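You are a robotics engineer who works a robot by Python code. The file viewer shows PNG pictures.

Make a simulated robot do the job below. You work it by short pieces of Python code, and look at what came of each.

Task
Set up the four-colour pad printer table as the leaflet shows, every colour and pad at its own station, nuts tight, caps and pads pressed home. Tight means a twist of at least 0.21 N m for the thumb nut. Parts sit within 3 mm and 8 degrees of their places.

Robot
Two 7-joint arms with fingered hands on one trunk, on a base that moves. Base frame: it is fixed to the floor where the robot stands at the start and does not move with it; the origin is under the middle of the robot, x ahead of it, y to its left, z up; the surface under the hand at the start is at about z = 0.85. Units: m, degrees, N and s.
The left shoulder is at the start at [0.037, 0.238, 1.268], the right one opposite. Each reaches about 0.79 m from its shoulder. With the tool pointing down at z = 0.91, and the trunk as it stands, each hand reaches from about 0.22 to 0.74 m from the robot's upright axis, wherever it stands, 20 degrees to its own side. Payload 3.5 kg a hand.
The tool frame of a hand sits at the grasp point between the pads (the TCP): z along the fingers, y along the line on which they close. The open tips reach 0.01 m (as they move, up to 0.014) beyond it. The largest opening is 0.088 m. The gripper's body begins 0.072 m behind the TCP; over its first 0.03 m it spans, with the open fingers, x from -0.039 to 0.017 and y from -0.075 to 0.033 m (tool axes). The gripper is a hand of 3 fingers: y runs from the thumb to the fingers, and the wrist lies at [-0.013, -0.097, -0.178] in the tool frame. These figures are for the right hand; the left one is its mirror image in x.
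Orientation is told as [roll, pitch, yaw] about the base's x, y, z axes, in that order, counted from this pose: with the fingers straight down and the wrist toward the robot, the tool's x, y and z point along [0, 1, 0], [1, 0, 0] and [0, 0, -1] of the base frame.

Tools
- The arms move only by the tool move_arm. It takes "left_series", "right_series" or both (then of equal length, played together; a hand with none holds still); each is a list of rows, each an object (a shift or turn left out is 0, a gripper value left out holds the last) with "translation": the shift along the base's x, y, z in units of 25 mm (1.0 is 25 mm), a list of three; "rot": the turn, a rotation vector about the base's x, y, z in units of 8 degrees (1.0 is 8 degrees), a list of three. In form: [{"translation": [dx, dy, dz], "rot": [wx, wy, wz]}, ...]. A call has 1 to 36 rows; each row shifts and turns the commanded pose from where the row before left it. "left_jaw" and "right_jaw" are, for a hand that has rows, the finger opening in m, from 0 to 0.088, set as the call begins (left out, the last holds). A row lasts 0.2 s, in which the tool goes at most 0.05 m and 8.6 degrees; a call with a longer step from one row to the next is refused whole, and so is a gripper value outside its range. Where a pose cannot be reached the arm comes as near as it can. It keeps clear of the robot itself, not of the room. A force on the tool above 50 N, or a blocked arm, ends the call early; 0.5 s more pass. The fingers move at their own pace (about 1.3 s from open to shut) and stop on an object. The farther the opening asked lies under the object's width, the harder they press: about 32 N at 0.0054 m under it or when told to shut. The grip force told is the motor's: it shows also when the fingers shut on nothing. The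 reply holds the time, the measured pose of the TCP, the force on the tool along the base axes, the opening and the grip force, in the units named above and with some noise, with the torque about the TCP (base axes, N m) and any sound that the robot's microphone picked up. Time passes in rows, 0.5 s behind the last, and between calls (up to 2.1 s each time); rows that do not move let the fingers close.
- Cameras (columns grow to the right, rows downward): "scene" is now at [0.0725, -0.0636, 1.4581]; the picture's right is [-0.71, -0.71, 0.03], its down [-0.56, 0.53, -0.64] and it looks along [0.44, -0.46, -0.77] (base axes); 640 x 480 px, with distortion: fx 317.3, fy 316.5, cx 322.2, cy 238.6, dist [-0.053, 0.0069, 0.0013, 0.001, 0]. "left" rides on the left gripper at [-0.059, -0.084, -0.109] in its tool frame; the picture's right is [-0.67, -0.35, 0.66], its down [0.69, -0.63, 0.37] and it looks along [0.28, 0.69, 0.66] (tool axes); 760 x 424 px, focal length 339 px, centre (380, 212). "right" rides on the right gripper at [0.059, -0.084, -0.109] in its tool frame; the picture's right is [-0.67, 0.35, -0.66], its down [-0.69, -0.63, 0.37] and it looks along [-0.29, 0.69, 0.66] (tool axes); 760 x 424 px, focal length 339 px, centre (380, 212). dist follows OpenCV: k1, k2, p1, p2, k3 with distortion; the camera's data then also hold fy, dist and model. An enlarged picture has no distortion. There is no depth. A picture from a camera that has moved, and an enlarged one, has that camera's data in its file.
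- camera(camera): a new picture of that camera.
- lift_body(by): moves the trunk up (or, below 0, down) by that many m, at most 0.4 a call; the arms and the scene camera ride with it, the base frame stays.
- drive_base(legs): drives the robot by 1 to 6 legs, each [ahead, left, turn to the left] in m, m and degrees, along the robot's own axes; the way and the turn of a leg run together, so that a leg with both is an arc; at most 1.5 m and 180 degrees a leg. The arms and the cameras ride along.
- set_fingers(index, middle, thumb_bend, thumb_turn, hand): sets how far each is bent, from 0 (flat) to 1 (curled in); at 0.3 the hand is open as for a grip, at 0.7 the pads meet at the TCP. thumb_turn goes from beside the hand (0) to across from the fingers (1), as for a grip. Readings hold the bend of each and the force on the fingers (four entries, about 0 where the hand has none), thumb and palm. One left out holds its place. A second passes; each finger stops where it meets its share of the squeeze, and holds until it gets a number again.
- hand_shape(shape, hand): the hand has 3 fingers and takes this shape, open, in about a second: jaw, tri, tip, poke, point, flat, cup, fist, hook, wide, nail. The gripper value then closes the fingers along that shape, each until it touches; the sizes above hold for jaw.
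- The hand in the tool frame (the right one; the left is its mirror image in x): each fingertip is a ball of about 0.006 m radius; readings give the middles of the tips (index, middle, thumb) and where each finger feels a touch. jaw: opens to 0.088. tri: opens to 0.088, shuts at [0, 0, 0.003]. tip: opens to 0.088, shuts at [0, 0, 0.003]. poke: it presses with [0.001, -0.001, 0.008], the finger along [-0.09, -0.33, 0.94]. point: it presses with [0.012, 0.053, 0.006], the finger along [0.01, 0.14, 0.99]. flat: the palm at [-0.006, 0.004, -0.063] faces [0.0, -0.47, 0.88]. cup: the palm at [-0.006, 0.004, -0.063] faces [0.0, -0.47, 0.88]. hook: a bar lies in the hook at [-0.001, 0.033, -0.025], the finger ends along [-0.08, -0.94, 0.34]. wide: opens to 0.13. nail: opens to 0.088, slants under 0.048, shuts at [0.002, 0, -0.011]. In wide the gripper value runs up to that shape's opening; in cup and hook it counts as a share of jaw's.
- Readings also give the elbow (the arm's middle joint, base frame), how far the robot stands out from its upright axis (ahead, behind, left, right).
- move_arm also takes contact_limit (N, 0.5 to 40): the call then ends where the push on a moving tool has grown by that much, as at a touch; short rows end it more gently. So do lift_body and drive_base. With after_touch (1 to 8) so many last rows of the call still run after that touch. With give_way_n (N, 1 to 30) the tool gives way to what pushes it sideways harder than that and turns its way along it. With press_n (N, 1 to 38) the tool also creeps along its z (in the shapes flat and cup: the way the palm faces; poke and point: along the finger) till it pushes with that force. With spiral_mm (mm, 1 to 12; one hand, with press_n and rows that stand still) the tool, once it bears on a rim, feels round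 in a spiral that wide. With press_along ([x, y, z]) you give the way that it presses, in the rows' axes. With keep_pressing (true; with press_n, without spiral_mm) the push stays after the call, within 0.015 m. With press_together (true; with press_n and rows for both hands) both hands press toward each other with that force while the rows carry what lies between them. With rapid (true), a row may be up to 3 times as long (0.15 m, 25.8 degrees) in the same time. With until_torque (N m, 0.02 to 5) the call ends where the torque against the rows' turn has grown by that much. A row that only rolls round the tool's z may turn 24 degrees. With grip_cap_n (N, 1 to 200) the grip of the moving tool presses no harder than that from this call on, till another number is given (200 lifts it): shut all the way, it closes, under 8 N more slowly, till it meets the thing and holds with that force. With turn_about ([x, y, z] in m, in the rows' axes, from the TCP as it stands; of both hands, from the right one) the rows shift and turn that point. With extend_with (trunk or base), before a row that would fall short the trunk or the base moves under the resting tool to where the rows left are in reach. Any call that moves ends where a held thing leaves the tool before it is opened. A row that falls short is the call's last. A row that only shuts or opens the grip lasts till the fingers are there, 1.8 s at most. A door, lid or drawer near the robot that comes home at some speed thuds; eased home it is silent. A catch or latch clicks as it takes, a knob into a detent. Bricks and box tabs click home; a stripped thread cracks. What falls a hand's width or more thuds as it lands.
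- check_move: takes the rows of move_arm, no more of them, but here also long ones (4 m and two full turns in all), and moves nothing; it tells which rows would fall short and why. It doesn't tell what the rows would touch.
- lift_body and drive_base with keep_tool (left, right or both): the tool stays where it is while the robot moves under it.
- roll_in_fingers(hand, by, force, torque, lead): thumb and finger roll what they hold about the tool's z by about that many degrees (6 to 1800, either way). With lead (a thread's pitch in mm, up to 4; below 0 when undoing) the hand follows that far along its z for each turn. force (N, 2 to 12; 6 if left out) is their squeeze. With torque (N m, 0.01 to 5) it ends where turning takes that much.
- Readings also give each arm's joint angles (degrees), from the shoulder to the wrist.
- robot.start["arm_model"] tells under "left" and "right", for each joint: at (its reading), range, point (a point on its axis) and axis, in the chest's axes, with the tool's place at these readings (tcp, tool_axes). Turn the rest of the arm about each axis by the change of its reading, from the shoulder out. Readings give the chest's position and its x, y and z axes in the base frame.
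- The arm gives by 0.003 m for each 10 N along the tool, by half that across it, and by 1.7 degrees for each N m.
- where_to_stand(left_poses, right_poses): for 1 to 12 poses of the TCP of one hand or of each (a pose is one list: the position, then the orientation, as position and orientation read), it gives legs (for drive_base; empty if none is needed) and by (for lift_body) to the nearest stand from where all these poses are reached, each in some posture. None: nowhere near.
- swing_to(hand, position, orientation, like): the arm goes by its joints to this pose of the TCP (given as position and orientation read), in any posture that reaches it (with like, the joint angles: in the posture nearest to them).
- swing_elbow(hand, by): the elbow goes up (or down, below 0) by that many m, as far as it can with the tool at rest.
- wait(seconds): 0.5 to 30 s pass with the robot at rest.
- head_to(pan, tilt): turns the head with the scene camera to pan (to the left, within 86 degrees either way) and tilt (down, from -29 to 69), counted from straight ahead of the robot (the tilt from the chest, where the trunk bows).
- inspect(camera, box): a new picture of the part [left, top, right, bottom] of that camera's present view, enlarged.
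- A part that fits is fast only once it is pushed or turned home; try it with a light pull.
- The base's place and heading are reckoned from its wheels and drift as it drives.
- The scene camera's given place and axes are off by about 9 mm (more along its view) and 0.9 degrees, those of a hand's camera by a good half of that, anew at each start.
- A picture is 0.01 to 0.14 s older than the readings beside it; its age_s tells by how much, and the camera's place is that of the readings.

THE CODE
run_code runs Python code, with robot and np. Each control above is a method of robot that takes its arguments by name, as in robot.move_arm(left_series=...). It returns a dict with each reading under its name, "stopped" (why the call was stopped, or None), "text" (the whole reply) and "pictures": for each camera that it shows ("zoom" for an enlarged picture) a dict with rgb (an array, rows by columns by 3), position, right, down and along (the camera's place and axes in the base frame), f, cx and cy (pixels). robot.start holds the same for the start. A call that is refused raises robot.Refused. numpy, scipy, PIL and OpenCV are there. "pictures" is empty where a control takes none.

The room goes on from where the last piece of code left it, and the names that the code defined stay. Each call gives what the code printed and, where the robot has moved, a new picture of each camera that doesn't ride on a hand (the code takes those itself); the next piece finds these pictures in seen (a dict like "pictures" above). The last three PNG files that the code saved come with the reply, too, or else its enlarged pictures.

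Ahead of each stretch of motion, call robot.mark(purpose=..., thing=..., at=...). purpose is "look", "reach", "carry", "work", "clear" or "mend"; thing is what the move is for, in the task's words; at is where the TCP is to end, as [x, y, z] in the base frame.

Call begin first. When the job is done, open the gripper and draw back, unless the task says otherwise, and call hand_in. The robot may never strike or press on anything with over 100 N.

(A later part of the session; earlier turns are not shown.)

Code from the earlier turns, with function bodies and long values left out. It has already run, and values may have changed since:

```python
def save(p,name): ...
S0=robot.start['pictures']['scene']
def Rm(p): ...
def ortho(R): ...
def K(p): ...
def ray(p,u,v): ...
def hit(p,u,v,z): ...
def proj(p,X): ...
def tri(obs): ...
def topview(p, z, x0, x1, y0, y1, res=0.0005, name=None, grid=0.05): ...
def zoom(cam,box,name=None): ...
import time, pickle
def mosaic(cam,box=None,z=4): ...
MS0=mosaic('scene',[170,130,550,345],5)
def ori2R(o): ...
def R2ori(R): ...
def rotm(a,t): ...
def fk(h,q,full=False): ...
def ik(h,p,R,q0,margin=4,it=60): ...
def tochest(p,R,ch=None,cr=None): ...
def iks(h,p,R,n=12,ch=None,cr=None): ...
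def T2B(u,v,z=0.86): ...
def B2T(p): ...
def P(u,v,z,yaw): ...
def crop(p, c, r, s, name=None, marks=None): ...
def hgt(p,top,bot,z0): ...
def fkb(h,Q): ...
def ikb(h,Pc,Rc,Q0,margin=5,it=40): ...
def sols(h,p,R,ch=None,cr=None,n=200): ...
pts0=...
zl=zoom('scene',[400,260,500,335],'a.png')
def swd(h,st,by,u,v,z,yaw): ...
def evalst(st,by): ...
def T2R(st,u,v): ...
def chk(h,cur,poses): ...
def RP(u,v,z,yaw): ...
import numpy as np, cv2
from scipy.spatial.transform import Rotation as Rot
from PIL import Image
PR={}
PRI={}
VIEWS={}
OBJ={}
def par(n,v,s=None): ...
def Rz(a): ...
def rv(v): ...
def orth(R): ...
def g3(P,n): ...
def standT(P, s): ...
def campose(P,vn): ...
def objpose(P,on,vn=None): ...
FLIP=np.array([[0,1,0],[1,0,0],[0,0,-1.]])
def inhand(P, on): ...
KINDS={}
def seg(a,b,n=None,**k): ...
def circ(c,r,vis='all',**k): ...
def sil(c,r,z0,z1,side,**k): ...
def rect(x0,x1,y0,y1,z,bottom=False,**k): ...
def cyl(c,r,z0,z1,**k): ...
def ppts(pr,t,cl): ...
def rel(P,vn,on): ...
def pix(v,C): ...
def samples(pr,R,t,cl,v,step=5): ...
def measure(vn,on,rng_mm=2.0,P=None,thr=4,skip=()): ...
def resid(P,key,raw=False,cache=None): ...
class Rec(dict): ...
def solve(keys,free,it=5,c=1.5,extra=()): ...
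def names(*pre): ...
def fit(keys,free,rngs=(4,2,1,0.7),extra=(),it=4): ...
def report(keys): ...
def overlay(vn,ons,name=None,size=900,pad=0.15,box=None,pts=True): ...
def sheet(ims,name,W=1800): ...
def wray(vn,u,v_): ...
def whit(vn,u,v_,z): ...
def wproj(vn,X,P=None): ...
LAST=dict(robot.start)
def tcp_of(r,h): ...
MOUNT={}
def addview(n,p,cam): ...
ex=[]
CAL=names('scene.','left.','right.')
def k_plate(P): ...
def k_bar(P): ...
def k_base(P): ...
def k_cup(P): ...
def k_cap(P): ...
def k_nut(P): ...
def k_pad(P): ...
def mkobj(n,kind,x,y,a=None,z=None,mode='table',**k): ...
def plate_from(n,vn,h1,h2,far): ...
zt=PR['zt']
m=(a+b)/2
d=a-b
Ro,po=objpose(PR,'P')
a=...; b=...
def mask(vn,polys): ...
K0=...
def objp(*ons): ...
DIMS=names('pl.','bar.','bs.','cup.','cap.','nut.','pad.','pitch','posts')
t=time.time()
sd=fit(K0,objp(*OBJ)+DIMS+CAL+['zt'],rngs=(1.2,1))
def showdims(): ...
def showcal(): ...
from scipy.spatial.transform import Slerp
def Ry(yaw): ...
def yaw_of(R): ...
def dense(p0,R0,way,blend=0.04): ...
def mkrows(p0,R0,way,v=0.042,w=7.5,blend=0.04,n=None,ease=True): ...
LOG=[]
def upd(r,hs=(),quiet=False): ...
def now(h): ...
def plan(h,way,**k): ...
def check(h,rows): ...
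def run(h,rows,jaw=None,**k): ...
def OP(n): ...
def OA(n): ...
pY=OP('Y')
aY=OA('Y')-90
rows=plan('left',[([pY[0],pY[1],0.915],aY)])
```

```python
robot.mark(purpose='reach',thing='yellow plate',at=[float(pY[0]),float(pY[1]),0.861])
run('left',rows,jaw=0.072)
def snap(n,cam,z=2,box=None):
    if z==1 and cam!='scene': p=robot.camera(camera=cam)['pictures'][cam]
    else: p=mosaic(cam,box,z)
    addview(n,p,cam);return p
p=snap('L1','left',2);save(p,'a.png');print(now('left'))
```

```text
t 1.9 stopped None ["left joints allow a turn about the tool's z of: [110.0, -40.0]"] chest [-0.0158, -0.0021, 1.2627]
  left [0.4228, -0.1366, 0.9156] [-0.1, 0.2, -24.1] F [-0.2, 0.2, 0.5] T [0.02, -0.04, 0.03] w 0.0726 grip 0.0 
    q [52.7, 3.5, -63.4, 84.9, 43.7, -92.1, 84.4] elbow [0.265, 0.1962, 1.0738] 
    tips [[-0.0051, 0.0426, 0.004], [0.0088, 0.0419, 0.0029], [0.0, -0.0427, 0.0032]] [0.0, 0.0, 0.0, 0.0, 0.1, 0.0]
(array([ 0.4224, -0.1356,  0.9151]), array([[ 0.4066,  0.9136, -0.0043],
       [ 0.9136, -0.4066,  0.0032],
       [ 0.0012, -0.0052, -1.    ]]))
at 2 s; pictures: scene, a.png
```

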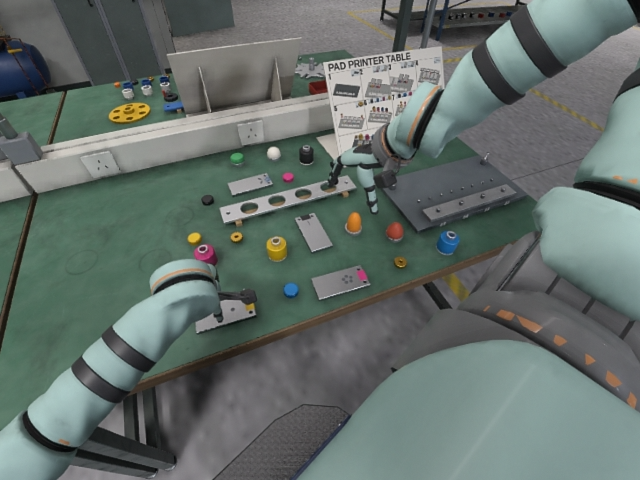

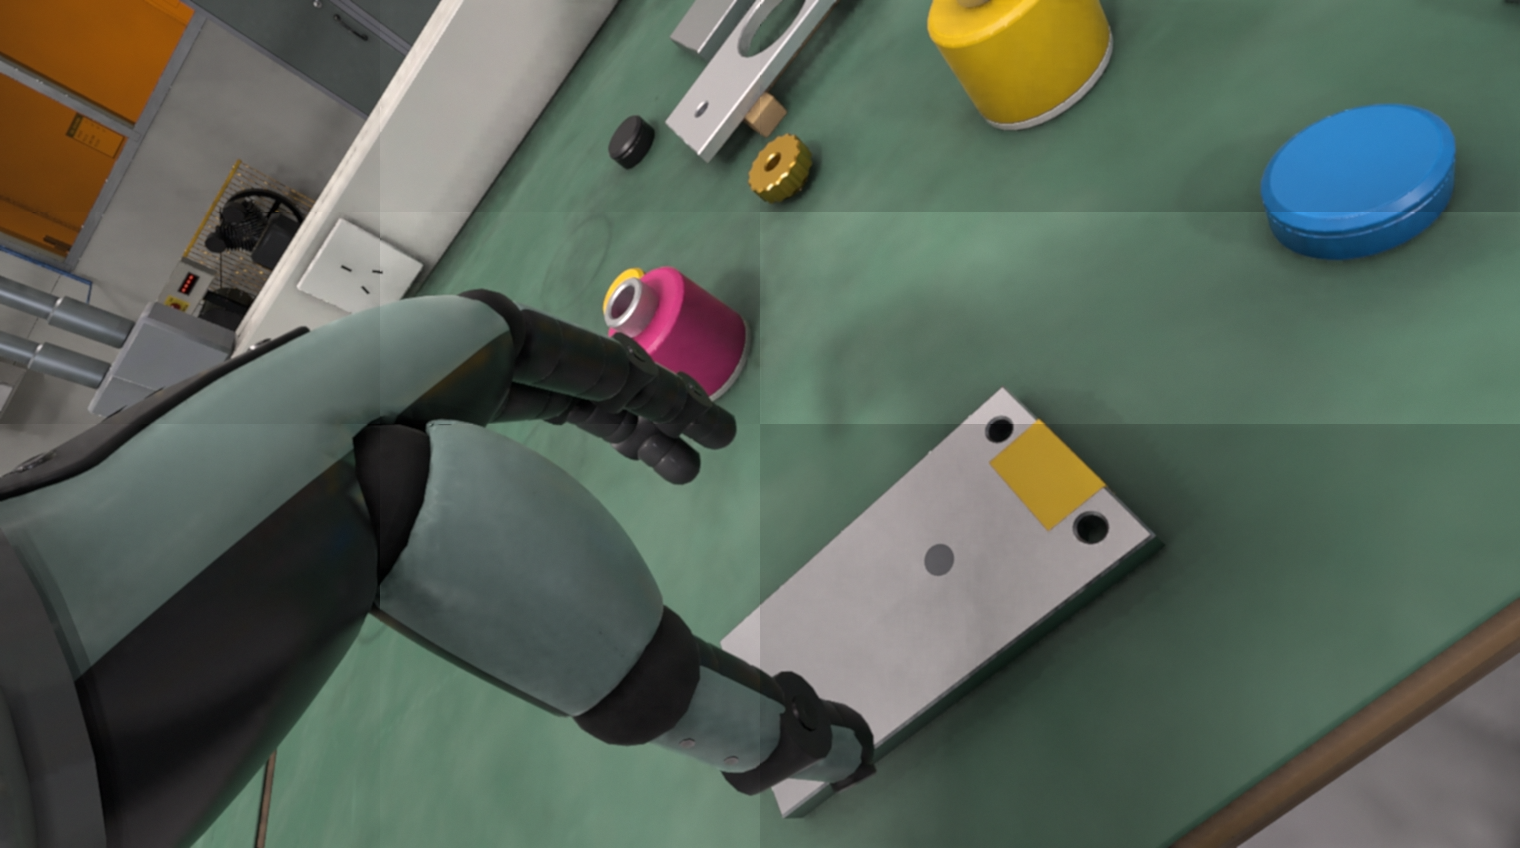

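```python
for k in range(3):
    r=robot.camera(camera='left');print(r['pictures']['left']['position'],r['pictures']['left']['along'],r['text'][:200],r['pictures']['left']['age_s'])
def toolpix(vn,X):
    v=VIEWS[vn];h=v['cam'];Rm_=MOUNT[h][1]@rv(g3(PR,h+'.r'));pm=MOUNT[h][0]+MOUNT[h][1]@g3(PR,h+'.t')
    return pix(v,(np.atleast_2d(X)-pm)@Rm_)
def handmask(vn):
    v=VIEWS[vn];h=v['cam'];s=v['f']/677.8;H,W=v['rgb'].shape[:2]
    def cv_(q):
        q=np.array(q,float).reshape(-1,2);x=(q[:,0]-760)*(1 if h=='left' else -1);return np.stack([x*s+v['cx'],(q[:,1]-424)*s+v['cy']],1)
    m=np.zeros((H,W),np.uint8)
    cv2.fillPoly(m,[cv_([(-5,485),(300,315),(485,280),(535,310),(545,410),(650,500),(690,610),(600,760),(375,625),(200,855),(-5,855)]).astype(np.int32)],1)
    tp=toolpix(vn,v['tips'])
    for k,(kn,r0,r1) in enumerate((((510,345),52,29),((520,390),45,28),((620,660),85,50))):
        a=cv_(kn)[0];b=tp[k];d=b-a;nn=np.array([d[1],-d[0]])*(1 if h=='left' else -1)/np.linalg.norm(d)
        for t_ in np.linspace(0,1,14):
            c=a+d*t_+nn*(np.sin(np.pi*t_)*(18 if k<2 else -12)*s)
            cv2.circle(m,(int(c[0]),int(c[1])),int((r0+(r1-r0)*t_**2)*s),1,-1)
    v['mask']=m>0
_addview=addview
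def addview(n,p,cam):
    _addview(n,p,cam)
    for i in range(3): par(n+'.t%d'%i,0,0.0004);par(n+'.r%d'%i,0,np.radians(0.1))
    if cam!='scene': VIEWS[n]['tips']=np.array(LAST[cam+'_fingertips']);handmask(n)
VIEWS['L1']['tips']=np.array(LAST['left_fingertips']);handmask('L1')
for n in VIEWS:
    for i in range(3): par(n+'.t%d'%i,0,0.0004);par(n+'.r%d'%i,0,np.radians(0.1))
tp=toolpix('L1',VIEWS['L1']['tips']);print(tp)
crop(VIEWS['L1'],(690,440),(70,60),7,'a.png',marks=tp)
im=VIEWS['L1']['rgb'].copy();im[VIEWS['L1']['mask']]//=2;Image.fromarray(im).save('b.png')
VIEWS['R0']['tips']=np.array(robot.start['right_fingertips']);tp=toolpix('R0',VIEWS['R0']['tips']);print(tp)
crop(VIEWS['R0'],(1215,640),(90,80),5,'c.png',marks=tp)
```

```text
[ 0.3221 -0.1557  1.0245] [ 0.7478 -0.0227 -0.6635] taken 0.025
[ 0.3221 -0.1557  1.0245] [ 0.7478 -0.0227 -0.6635] taken 0.025
[ 0.3221 -0.1557  1.0245] [ 0.7478 -0.0227 -0.6635] taken 0.025
[[726.2634 424.82  ]
 [689.8451 461.0467]
 [859.5115 748.1845]]
[[1174.6842  613.8931]
 [1222.8161  667.7688]
 [ 928.0552 1182.9048]]
at 2 s; pictures: a.png, b.png, c.png
```

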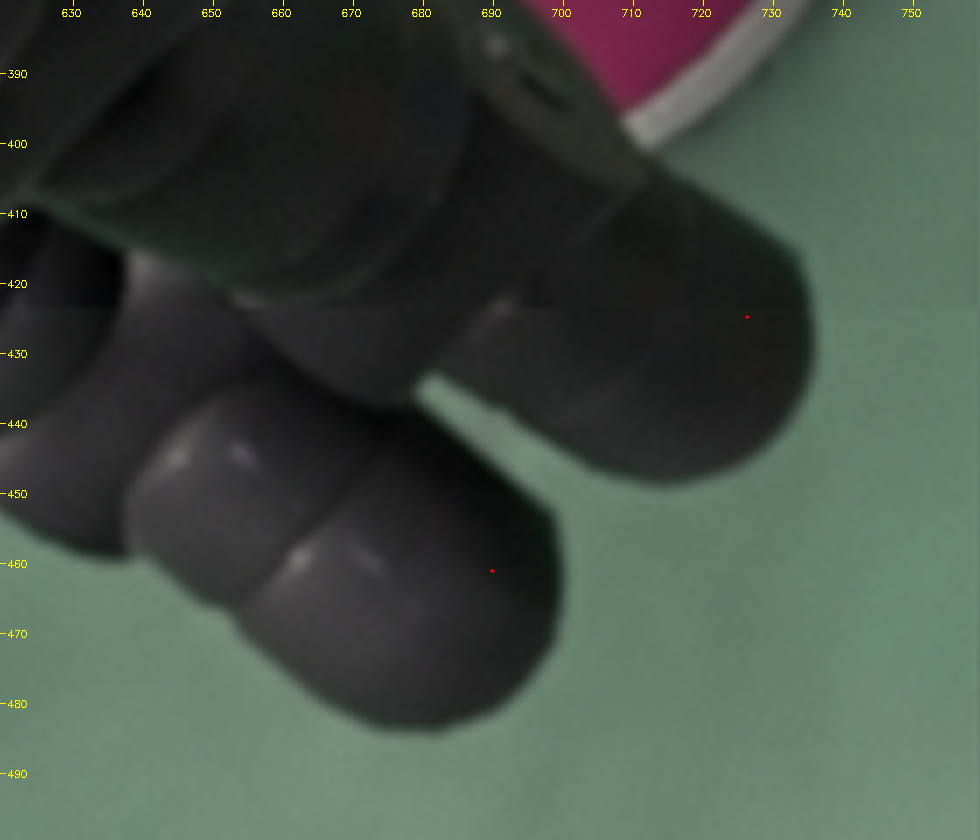

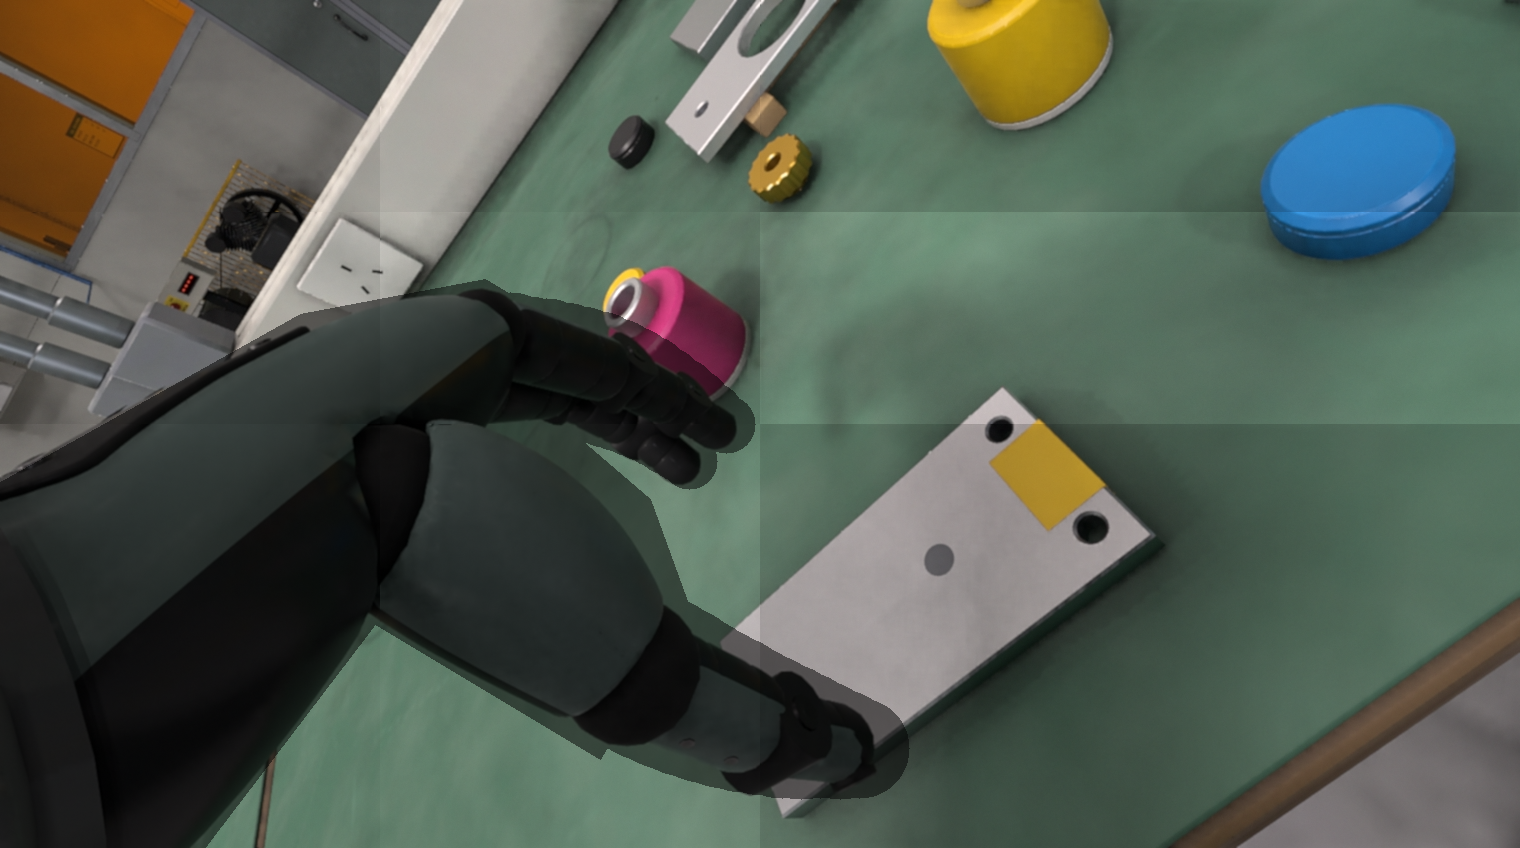

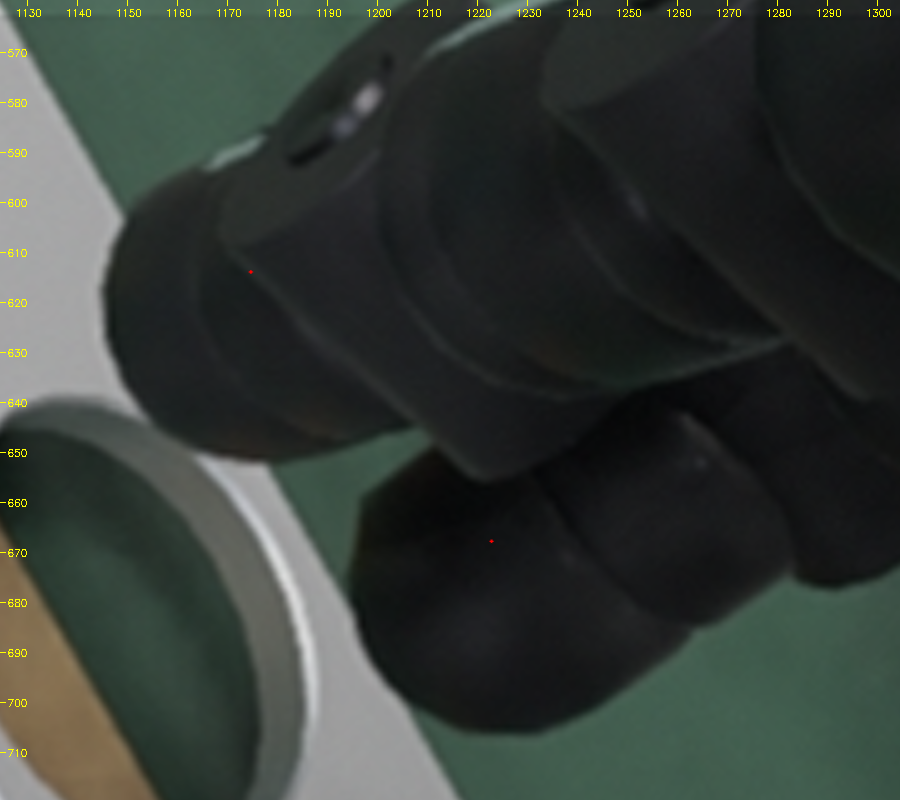

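```python
TIPS=[]
def addtips(vn,uvs,sg=(0.0006,0.0006,0.0012)):
    v=VIEWS[vn];h=v['cam'];tips=v['tips'].copy()
    def fn(P):
        Rm_=MOUNT[h][1]@rv(g3(P,h+'.r'));pm=MOUNT[h][0]+MOUNT[h][1]@g3(P,h+'.t');r=[]
        for X,uv,s in zip(tips,uvs,sg):
            if uv is None: continue
            C=(X-pm)@Rm_;r.append((pix(v,C[None])[0]-uv)*C[2]/v['f']/s)
        return np.concatenate(r)
    TIPS.append(fn)
addtips('L1',[(714.3,427.3),(679,463),(838,745)]);addtips('R0',[(1177,620.5),(1226,674.5),(925,1200)])
solve([],CAL,extra=TIPS+ex[:0]) if False else None
old=dict(PR)
# bring L1 into line first through its own offsets
K1=[('L1',o) for o in('Y','B','onut1','ocupM','ocupY','ocapC','ocapK')]
sd=solve(K0,objp(*OBJ)+DIMS+CAL+['zt']+names('S0.','R0.','L0.'),extra=TIPS)
sd=fit(K1,names('left.'),rngs=(4,3,2),extra=TIPS)
for r_ in(2,1.2):
    for k in K1: measure(*k,r_)
    sd=solve(K0+K1,objp(*OBJ)+DIMS+CAL+['zt']+names('S0.','R0.','L0.','L1.'),extra=TIPS)
sd=fit(K0+K1,objp(*OBJ)+DIMS+CAL+['zt']+names('S0.','R0.','L0.','L1.'),rngs=(1,),extra=TIPS)
report(K1);showcal();print([np.round(f(PR),1) for f in TIPS])
def showdims(): print({d:float(round(PR[d]*1e3,1)) for d in DIMS})
showdims();print(OP('Y'),OA('Y'))
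for n in VIEWS: print(n,g3(PR,n+'.t')*1e3,np.degrees(g3(PR,n+'.r')))
overlay('L1',[k[1] for k in K1],'a.png',1500,box=(560,0,1520,848))
```

```text
('L1', 'Y') 150 med 0.30 mm; ('L1', 'B') 119 med 0.25 mm; ('L1', 'onut1') 39 med 0.38 mm; ('L1', 'ocupM') 55 med 0.27 mm; ('L1', 'ocupY') 56 med 0.09 mm; ('L1', 'ocapC') 89 med 0.05 mm; ('L1', 'ocapK') 26 med 0.30 mm; 
scene [-2.0408  6.2263  2.6341] [ 1.0607 -0.7094 -0.6071] [1.3, 1.1, 1.4]
left [ 5.4648 -0.9164  0.1791] [ 0.252  -0.0115  0.0032] [0.5, 0.5, 1.2]
right [ 2.2806 -1.6736  0.96  ] [ 0.4074  0.2367 -0.0028] [0.6, 0.5, 1.1]
zt 0.8483285662461575 0.0013794232950364149
[array([ 0.4, -0.1,  0. ,  0. ,  0.3,  0.8]), array([ 0. , -0.3, -0.1, -0.2,  0.2,  0.1])]
{'pl.T': 9.0, 'pl.L': 119.6, 'pl.W': 55.4, 'pl.hx': 9.0, 'pl.hs': 18.0, 'pl.hr': 3.6, 'bar.L': 375.7, 'bar.W': 58.5, 'bar.T': 6.7, 'bar.R': 23.0, 'bar.hr': 4.6, 'pitch': 76.1, 'posts': 170.2, 'bs.T': 15.8, 'bs.W': 194.8, 'bs.f': 89.7, 'bs.b': 119.7, 'bs.pr': 2.8, 'bs.ph': 5.4, 'bs.r0': 78.5, 'bs.r1': 38.5, 'bs.rW': 150.1, 'bs.rT': 12.3, 'bs.su': 58.1, 'bs.sr': 4.8, 'bs.sh': 7.3, 'bs.pu': 77.8, 'bs.Pr': 9.8, 'bs.Ph': 17.0, 'bs.tr': 3.2, 'bs.th': 38.2, 'cup.R': 22.4, 'cup.H': 40.2, 'cup.nr': 10.8, 'cup.ni': 7.5, 'cup.nh': 50.6, 'cap.R': 15.9, 'cap.H': 12.3, 'nut.R': 14.3, 'nut.H': 13.7, 'nut.hr': 4.4, 'pad.R': 21.7, 'pad.H': 10.1}
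[ 0.422  -0.1392  0.8483] 65.93376942206531
S0 [-0.0091  0.0277  0.0117] [ 0.0295 -0.0197 -0.0169]
R0 [0.033  0.1082 0.0111] [0.0066 0.022  0.0029]
L0 [-0.2178 -0.0334  0.2712] [-0.0048 -0.0511  0.0373]
L1 [ 0.1409 -0.0627 -0.2241] [ 0.0385  0.0231 -0.0361]
at 2 s; pictures: a.png
```

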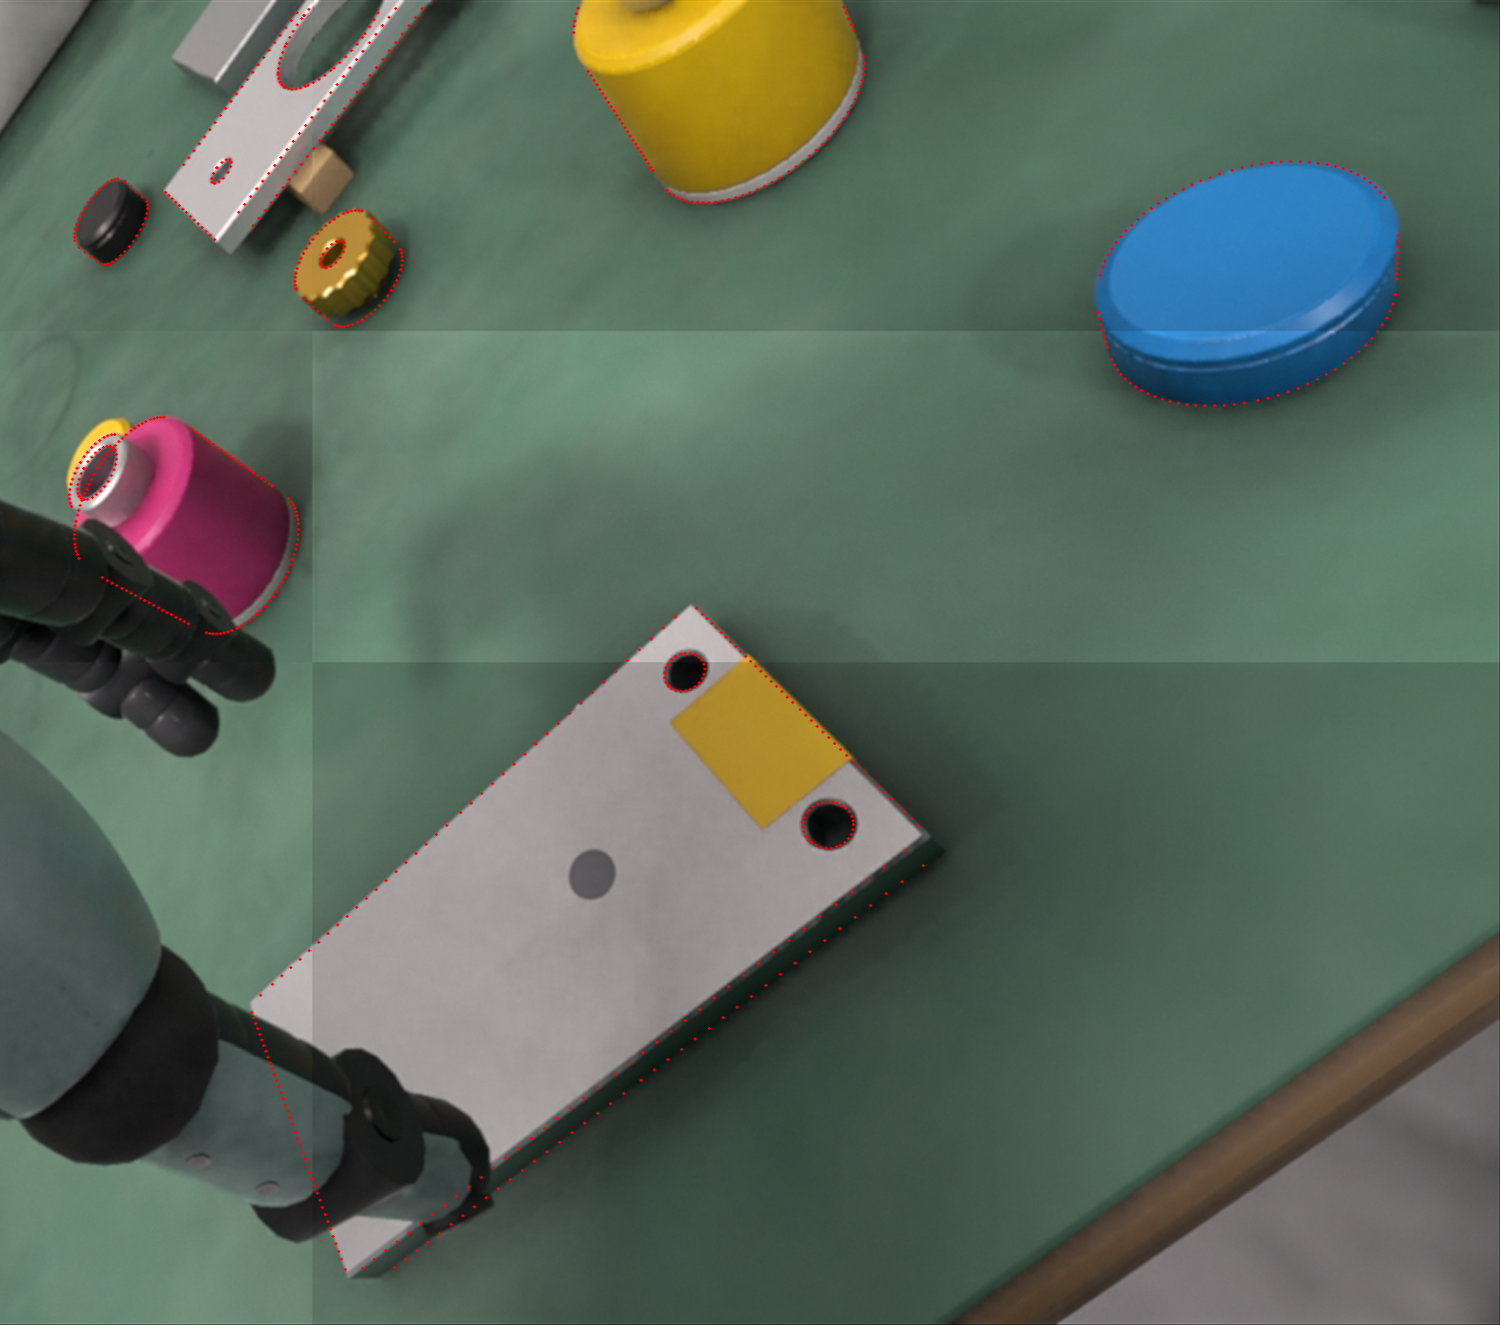

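```python
par('pl.T',0.008,0.0003)
ALLK=K0+K1
def viewp(*vs): return [f for f in PR if f.split('.')[0] in vs]
sd=fit(ALLK,objp(*OBJ)+DIMS+CAL+['zt']+viewp(*VIEWS),rngs=(0.8,),extra=TIPS)
showcal();pY=OP('Y');aY=OA('Y')-90;print(pY,aY)
run('left',plan('left',[([pY[0],pY[1],0.885],aY),([pY[0],pY[1],0.864],aY)],v=0.025),jaw=0.066)
print(now('left')[0])
r=run('left',[{'translation':[0,0,-0.08]}]*6,contact_limit=2.5)
print(now('left')[0])
```

```text
scene [-2.027   6.5691  2.7127] [ 1.075  -0.7092 -0.601 ] [1.4, 1.1, 1.4]
left [ 5.422  -0.9205  0.2029] [0.2511 0.0033 0.0163] [0.5, 0.5, 1.2]
right [ 2.2556 -1.7157  0.8982] [ 0.3967  0.2414 -0.0217] [0.6, 0.5, 1.1]
zt 0.8484482583305927 0.0013840165399188916
[ 0.422  -0.1391  0.8484] -24.201356100772415
t 3.7 stopped None ["left joints allow a turn about the tool's z of: [100.0, -30.0]"] chest [-0.0158, -0.0022, 1.2624]
  left [0.4202, -0.1374, 0.8656] [-0.3, -0.1, -24.7] F [-1.1, -0.1, 0.6] T [0.0, 0.0, 0.01] w 0.0673 grip 0.0 
    q [50.6, 2.7, -68.3, 78.4, 37.1, -81.5, 82.9] elbow [0.2572, 0.1936, 1.0652] 
    tips [[-0.0055, 0.0397, 0.0043], [0.0097, 0.0396, 0.0025], [-0.0001, -0.039, 0.0034]] [0.0, 0.0, 0.1, 0.0, 0.0, 0.0]
[ 0.4193 -0.1361  0.8658]
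t 5.2 stopped stopped in row 5 (left hand): the force on the tool changed by as much as was asked; the commanded pose now lies on the row's line, as far along as the tool got ["left joints allow a turn about the tool's z of: [100.0, -30.0]", "stopped in row 5 (left hand): the force on the tool changed by as much as was asked; the commanded pose now lies on the row's line, as far along as the tool got"] chest [-0.0154, -0.0023, 1.2624]
  left [0.4218, -0.139, 0.8596] [-0.2, -0.2, -24.7] F [1.0, 0.5, 0.1] T [-0.02, -0.01, -0.02] w 0.0673 grip 0.1 
    q [50.5, 2.2, -68.6, 76.8, 36.3, -80.1, 82.5] elbow [0.2555, 0.1886, 1.0625] 
    tips [[-0.0055, 0.0397, 0.0043], [0.0097, 0.0396, 0.0025], [-0.0001, -0.039, 0.0034]] [0.0, 0.2, 0.1, 0.1, 0.0, 0.0]
[ 0.421  -0.1383  0.8591]
at 5 s; pictures: scene
```

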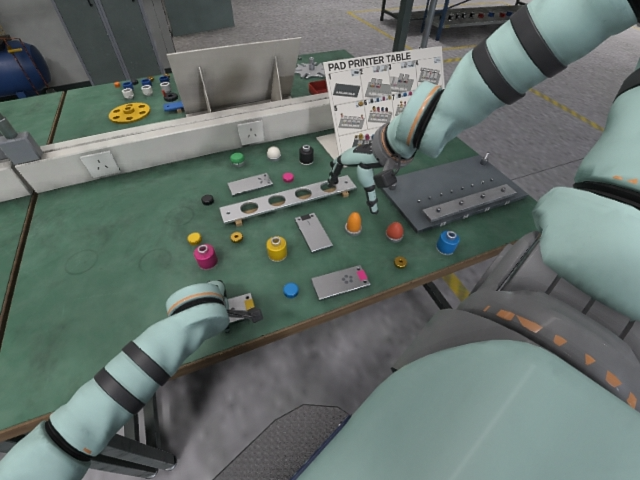

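```python
p=snap('L2','left',2,[190,0,760,424]);save(p,'a.png')
r=run('left',[{}]*4,jaw=0.04)
p=snap('L3','left',2,[190,0,760,424]);save(p,'b.png')
```

```text
t 7.1 stopped None ['left_mean force: [0.14, 0.27, 0.17]', 'left_touch: [[-0.0045, 0.0266, 0.0033], [0.0093, 0.0278, 0.0043], [-0.0002, -0.0295, 0.0032]]', 'right_mean force: [0.16, -0.09, -0.04]', "left joints allow a turn about the tool's z of: [100.0, -30.0]"] chest [-0.0155, -0.0022, 1.2624]
  left [0.4218, -0.1389, 0.8595] [-0.2, -0.2, -24.5] F [0.3, -0.5, 0.7] T [-0.01, -0.06, 0.0] w 0.0459 grip 28.0 
    q [50.5, 2.2, -68.6, 76.8, 36.3, -80.1, 82.5] elbow [0.2555, 0.1886, 1.0625] 
    tips [[-0.0047, 0.0301, 0.0024], [0.009, 0.032, 0.0033], [0.0005, -0.033, 0.0018]] [9.2, 8.0, 0.1, 0.1, 15.1, 0.0]
at 7 s; pictures: scene, a.png, b.png
```

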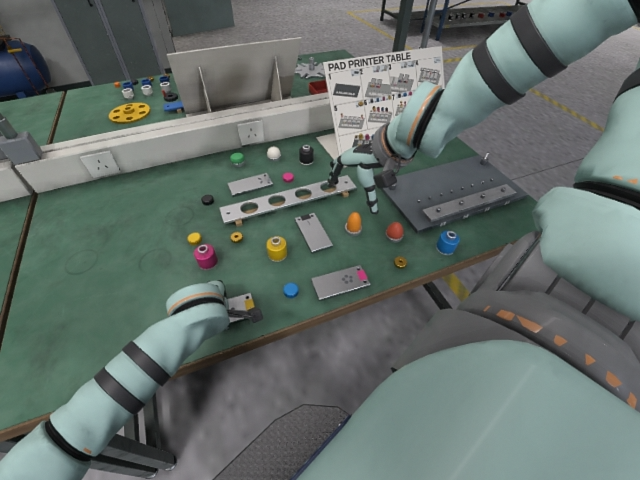

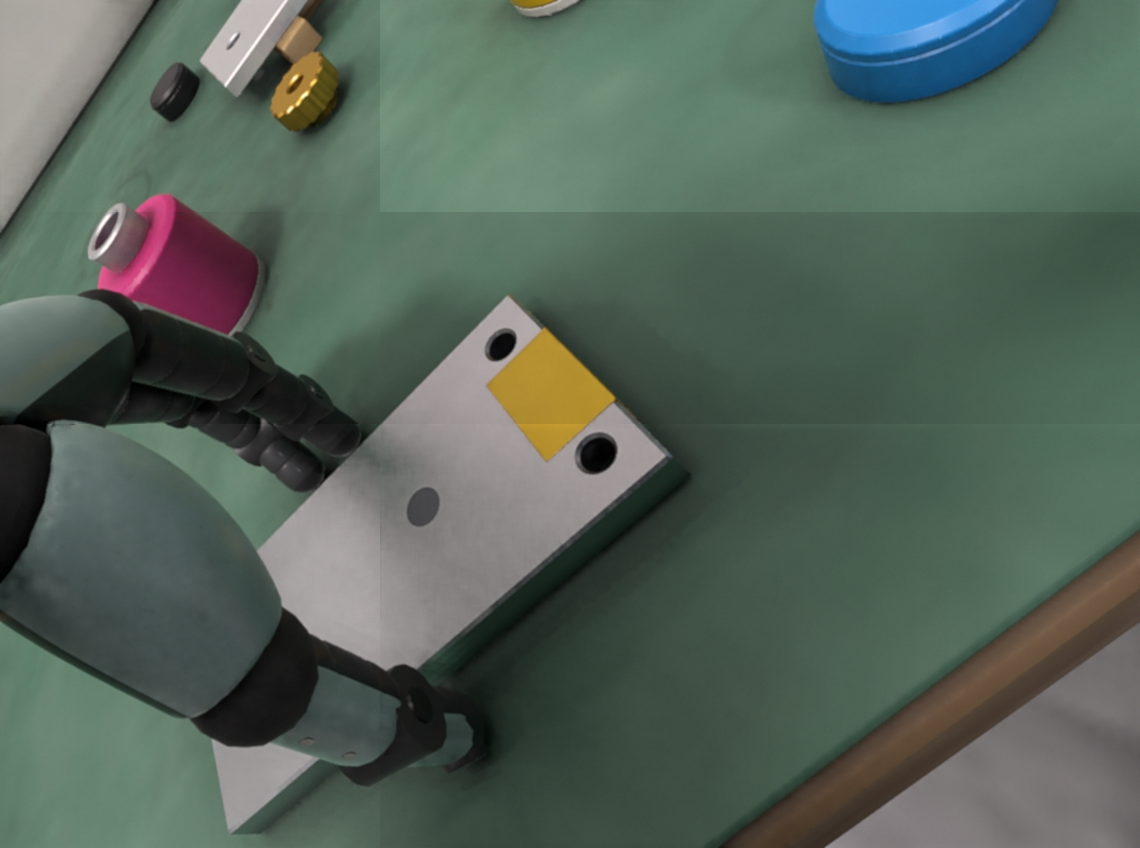

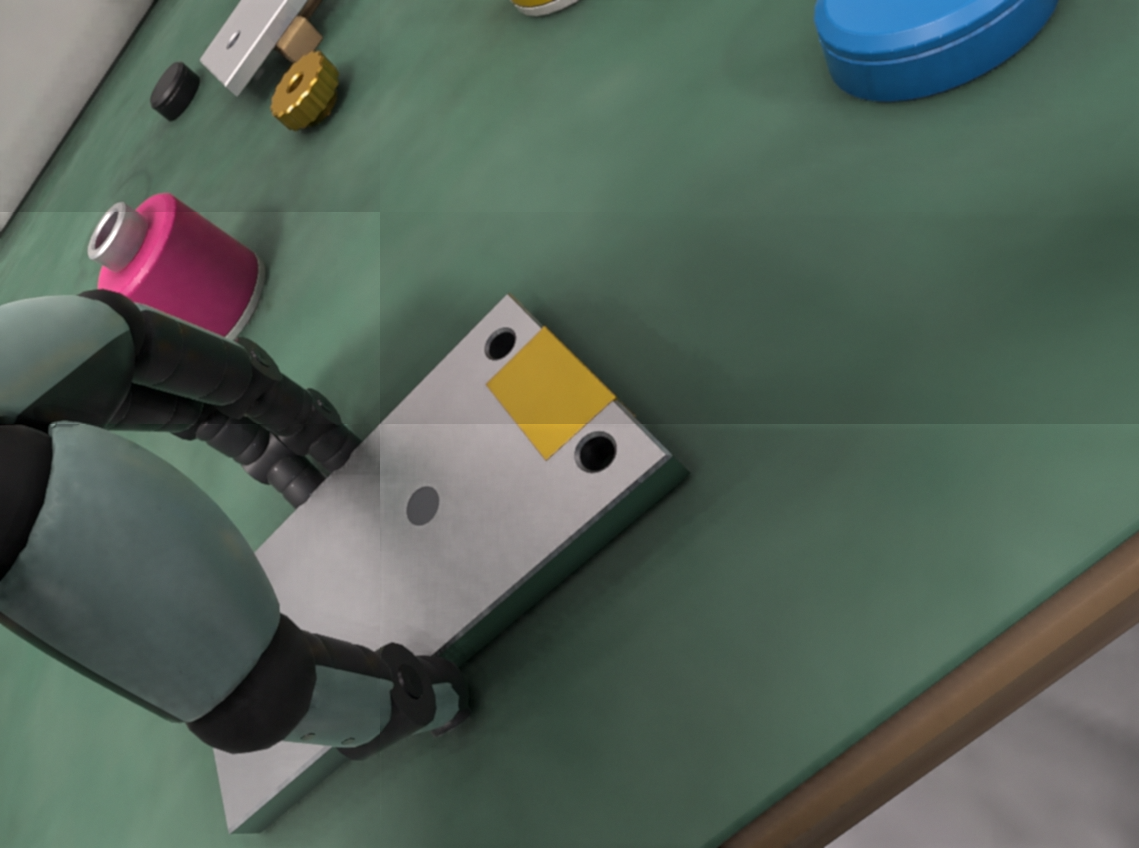

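```python
K2=[('L2',o) for o in('Y','B','onut1','ocupM','ocapC','ocapK')]
addtips('L2',[None,(681.5-380,470.5),None]) if False else None
PRI['zt']=(0.8497,0.0006)
sd=fit(K2,viewp('L2'),rngs=(2.5,1.5))
ALLK=K0+K1+K2
sd=fit(ALLK,objp(*OBJ)+DIMS+CAL+['zt']+viewp(*VIEWS),rngs=(1,0.8),extra=TIPS)
showcal();showdims()
for n in VIEWS: print(n,g3(PR,n+'.t')*1e3,np.degrees(g3(PR,n+'.r')))
TH=PR['P.a'];print(np.degrees(TH),B2T(OP('P')))
print('edge',B2T(whit('S0',335,1105,.85)),B2T(whit('S0',1790,557,.85)))
p=zoom('scene',[70,340,257,480],'a.png');addview('Zl',p,'scene')
p=zoom('scene',[200,360,360,480],'b.png');addview('Zb',p,'scene')
```

```text
scene [-2.3711  6.4136  2.7807] [ 1.0612 -0.6666 -0.5801] [1.3, 1.1, 1.3]
left [ 5.1581 -0.8659 -0.1887] [ 0.3001  0.0744 -0.0211] [0.5, 0.5, 0.8]
right [ 2.2185 -1.8995  0.2918] [0.3617 0.2383 0.0036] [0.6, 0.5, 0.9]
zt 0.8494931692231367 0.0005325676052070523
{'pl.T': 8.3, 'pl.L': 119.5, 'pl.W': 55.5, 'pl.hx': 8.9, 'pl.hs': 18.0, 'pl.hr': 3.5, 'bar.L': 375.2, 'bar.W': 58.4, 'bar.T': 6.7, 'bar.R': 22.9, 'bar.hr': 4.6, 'pitch': 76.0, 'posts': 169.9, 'bs.T': 15.8, 'bs.W': 194.4, 'bs.f': 89.5, 'bs.b': 119.4, 'bs.pr': 2.8, 'bs.ph': 5.4, 'bs.r0': 78.4, 'bs.r1': 38.4, 'bs.rW': 149.8, 'bs.rT': 12.3, 'bs.su': 58.0, 'bs.sr': 4.8, 'bs.sh': 7.5, 'bs.pu': 77.7, 'bs.Pr': 9.8, 'bs.Ph': 16.5, 'bs.tr': 3.1, 'bs.th': 38.1, 'cup.R': 22.4, 'cup.H': 40.0, 'cup.nr': 10.8, 'cup.ni': 7.4, 'cup.nh': 50.4, 'cap.R': 15.9, 'cap.H': 12.2, 'nut.R': 14.3, 'nut.H': 13.6, 'nut.hr': 4.3, 'pad.R': 21.9, 'pad.H': 10.1}
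S0 [-0.0105  0.0285  0.0124] [ 0.0295 -0.0185 -0.0161]
R0 [-0.0041  0.0664 -0.0177] [0.0113 0.0162 0.0035]
L0 [-0.2239  0.0988  0.2267] [-0.0335 -0.0521  0.0915]
L1 [ 0.1535 -0.0096 -0.4173] [ 0.0515  0.0093 -0.031 ]
L2 [-0.0771 -0.248   0.2246] [ 0.0325  0.0091 -0.0591]
L3 [0. 0. 0.] [0. 0. 0.]
-21.079025500669488 [ 0.5695 -0.6685  0.8495]
edge [0.3688 0.0197 0.85  ] [ 0.3693 -0.7285  0.85  ]
at 7 s; pictures: a.png, b.png
```

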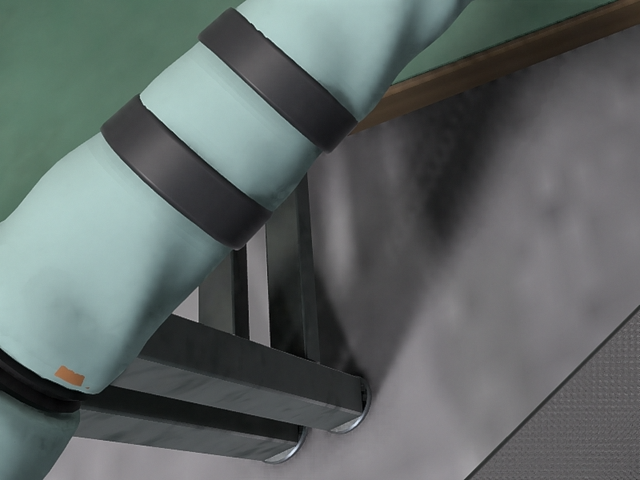

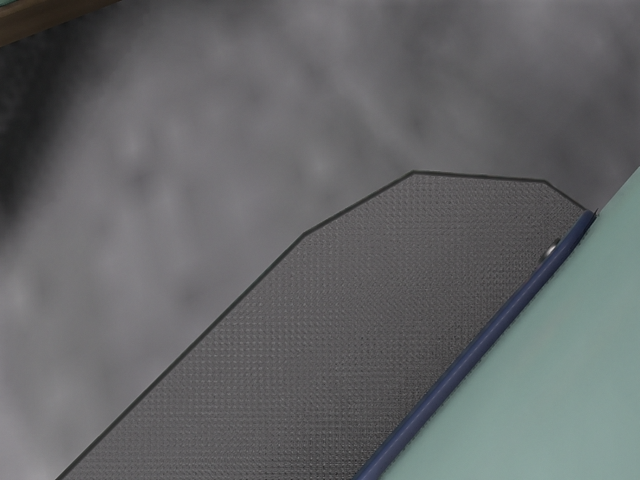

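```python
for q in[(362,378),(362,412),(333,431),(298,427),(297,443)]: print('leg',B2T(whit('Zl',*q,0.02)))
for z in(0.15,0.25,0.35): print(z,[np.round(whit('Zb',*q,z)[:2],3) for q in[(57,479),(304,234),(413,171),(545,181),(590,211)]])
for z in(0.12,0.2): print('stretcher',[np.round(B2T(hit(zl,*q,z))[:2],3) for q in[(140,157),(253,311),(200,135),(332,306)]])
print(B2T(hit(S0,5,330,.85)),B2T(whit('S0',1460,45,.85)))
st=(0.08,-0.515,-8)
c=T2R(st,0.57+0.051,-0.6685+0.114);print(c)
rows=plan('left',[([0.422,-0.139,0.92],-24.5),([0.50,0.08,0.975],-75)]);check('left',rows)
rows2=rows+mkrows([0.5,0.08,0.975],Ry(-75),[([c[0],c[1],0.93],-82),([c[0],c[1],0.875],-82)]);check('left',rows2)
```

```text
leg [0.4174 0.4043 0.02  ]
leg [0.3837 0.4077 0.02  ]
leg [0.3783 0.4398 0.02  ]
leg [0.3976 0.4761 0.02  ]
leg [0.3826 0.4781 0.02  ]
0.15 [array([0.341, 0.145]), array([ 0.34 , -0.122]), array([ 0.309, -0.234]), array([ 0.212, -0.322]), array([ 0.163, -0.335])]
0.25 [array([0.321, 0.129]), array([ 0.32 , -0.117]), array([ 0.291, -0.221]), array([ 0.201, -0.302]), array([ 0.156, -0.314])]
0.35 [array([0.3  , 0.113]), array([ 0.299, -0.113]), array([ 0.272, -0.207]), array([ 0.19 , -0.282]), array([ 0.149, -0.293])]
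stretcher [array([ 0.623, -0.851]), array([ 0.478, -0.85 ]), array([ 0.621, -0.907]), array([ 0.458, -0.908])]
stretcher [array([ 0.591, -0.802]), array([ 0.455, -0.801]), array([ 0.59 , -0.855]), array([ 0.436, -0.856])]
[0.5718 0.4458 0.85  ] [ 0.8234 -0.8828  0.85  ]
[0.5412 0.0362]
10 rows: every row is in reach
15 rows: every row is in reach
at 7 s; pictures: scene
```

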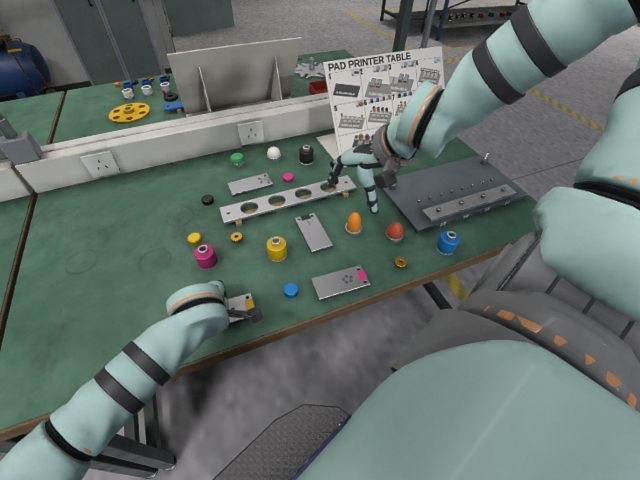

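```python
tgt=T2B(0.57+0.051,-0.6685+0.114,0.876)
robot.mark(purpose='carry',thing='yellow plate',at=[float(a) for a in tgt])
rows=[{'translation':[0,0,0.25]}]+mkrows(now('left')[0]+[0,0,0.00625],now('left')[1],[([0.422,-0.139,0.93],-26),([0.47,0.14,0.965],-68)]);check('left',rows)
r=run('left',rows)
p=snap('L4','left',1);save(p,'a.png')
```

```text
11 rows: every row is in reach
t 10.0 stopped None ['left_touch: [[-0.0042, 0.0259, 0.0037], [0.0107, 0.0261, 0.0029], [-0.0006, -0.0298, 0.0034]]', "left joints allow a turn about the tool's z of: [230.0, -110.0]"] chest [-0.0156, 0.0, 1.2612]
  left [0.4698, 0.1396, 0.9648] [-0.1, -0.2, -68.0] F [0.4, -0.1, -5.6] T [0.0, -0.02, -0.02] w 0.0407 grip 26.0 
    q [48.6, 52.9, -51.4, 99.3, 99.4, -64.5, -5.0] elbow [0.2375, 0.4319, 1.156] 
    tips [[-0.0043, 0.0286, 0.0037], [0.0103, 0.0288, 0.0034], [-0.0002, -0.0325, 0.0025]] [21.0, 12.5, 0.0, 0.0, 33.6, 0.0]
at 10 s; pictures: scene, a.png
```

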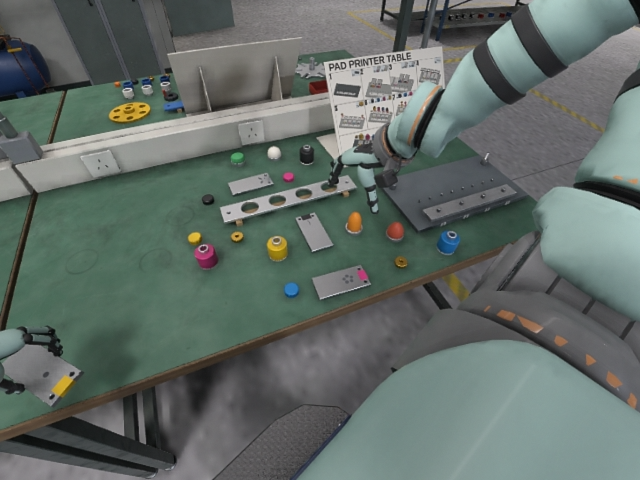

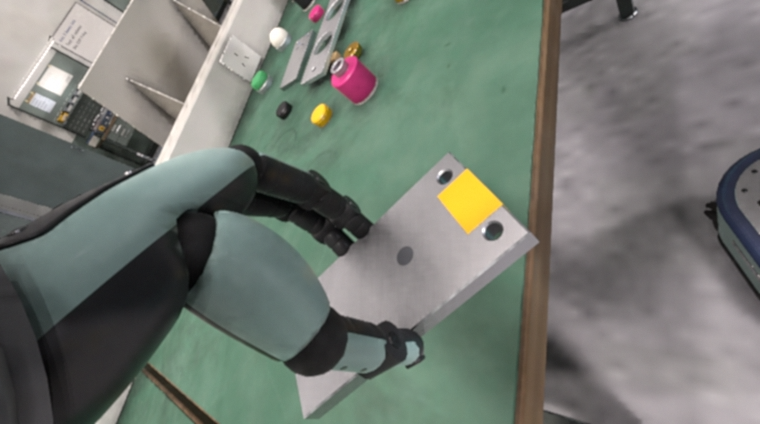

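```python
p=snap('L4','left',2,[190,0,760,424])
def grabbed(new,old,vn,kind=None):
    # in-hand object from the table pose of old at view vn
    h=VIEWS[vn]['cam'];pt,Rt=VIEWS[vn]['tcp'][h];Rs,ts=standT(PR,VIEWS[vn]['stand']);Rt=Rs@Rt;pt=Rs@pt+ts
    Ro,po=objpose(PR,old);U=Rt@FLIP;q=U.T@(po-pt);Rr=U.T@Ro
    a=np.arctan2(Rr[1,0],Rr[0,0]);w=Rot.from_matrix(Rr@Rz(a).T).as_rotvec()
    mkobj(new,OBJ[old]['kind'],q[0],q[1],a if old+'.a' in PR else None,q[2],mode=h);par(new+'.rx',w[0]);par(new+'.ry',w[1])
def showheld(n): print(n,'xyz mm',np.round([PR[n+'.'+k]*1e3 for k in 'xyz'],2),'rx,ry,a',np.round(np.degrees([PR.get(n+'.'+k,0) for k in('rx','ry','a')]),2),'sd',[float(round(sd.get(n+'.'+k,0)*1e3,2)) for k in 'xyz'])
grabbed('Yh','Y','L3');showheld('Yh')
sd=fit([('L3','Yh')],objp('Yh'),rngs=(1.5,1,.7));showheld('Yh')
sd=fit([('L4','Yh')],objp('Yh'),rngs=(4,3,2,1,.7));showheld('Yh');report([('L4','Yh')])
K4=[('L4',o) for o in('ocupM','ocapY','ocapK','C','B','opadG')]
sd=fit(K4,viewp('L4'),rngs=(3,2,1.5));report(K4);print(g3(PR,'L4.t')*1e3,np.degrees(g3(PR,'L4.r')))
overlay('L4',['Yh']+[k[1] for k in K4],'a.png',1300,box=(50,0,800,848))
```

```text
Yh xyz mm [ 0.71 -0.67 -9.44] rx,ry,a [ 0.09  0.15 90.2 ] sd [0.0, 0.0, 0.0]
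Yh xyz mm [ 0.39 -0.4  -9.22] rx,ry,a [ 0.01 -0.12 90.19] sd [0.65, 0.23, 0.59]
Yh xyz mm [ -0.71  -0.61 -10.5 ] rx,ry,a [ 2.21  0.1  90.19] sd [0.59, 0.23, 0.57]
('L4', 'Yh') 160 med 0.07 mm; 
('L4', 'ocupM') 64 med 0.49 mm; ('L4', 'ocapY') 24 med 0.38 mm; ('L4', 'ocapK') 20 med 0.31 mm; ('L4', 'C') 63 med 0.52 mm; ('L4', 'B') 150 med 0.39 mm; ('L4', 'opadG') 16 med 1.04 mm; 
[0.2997 0.1728 0.0334] [0.046  0.1186 0.0641]
at 10 s; pictures: a.png
```

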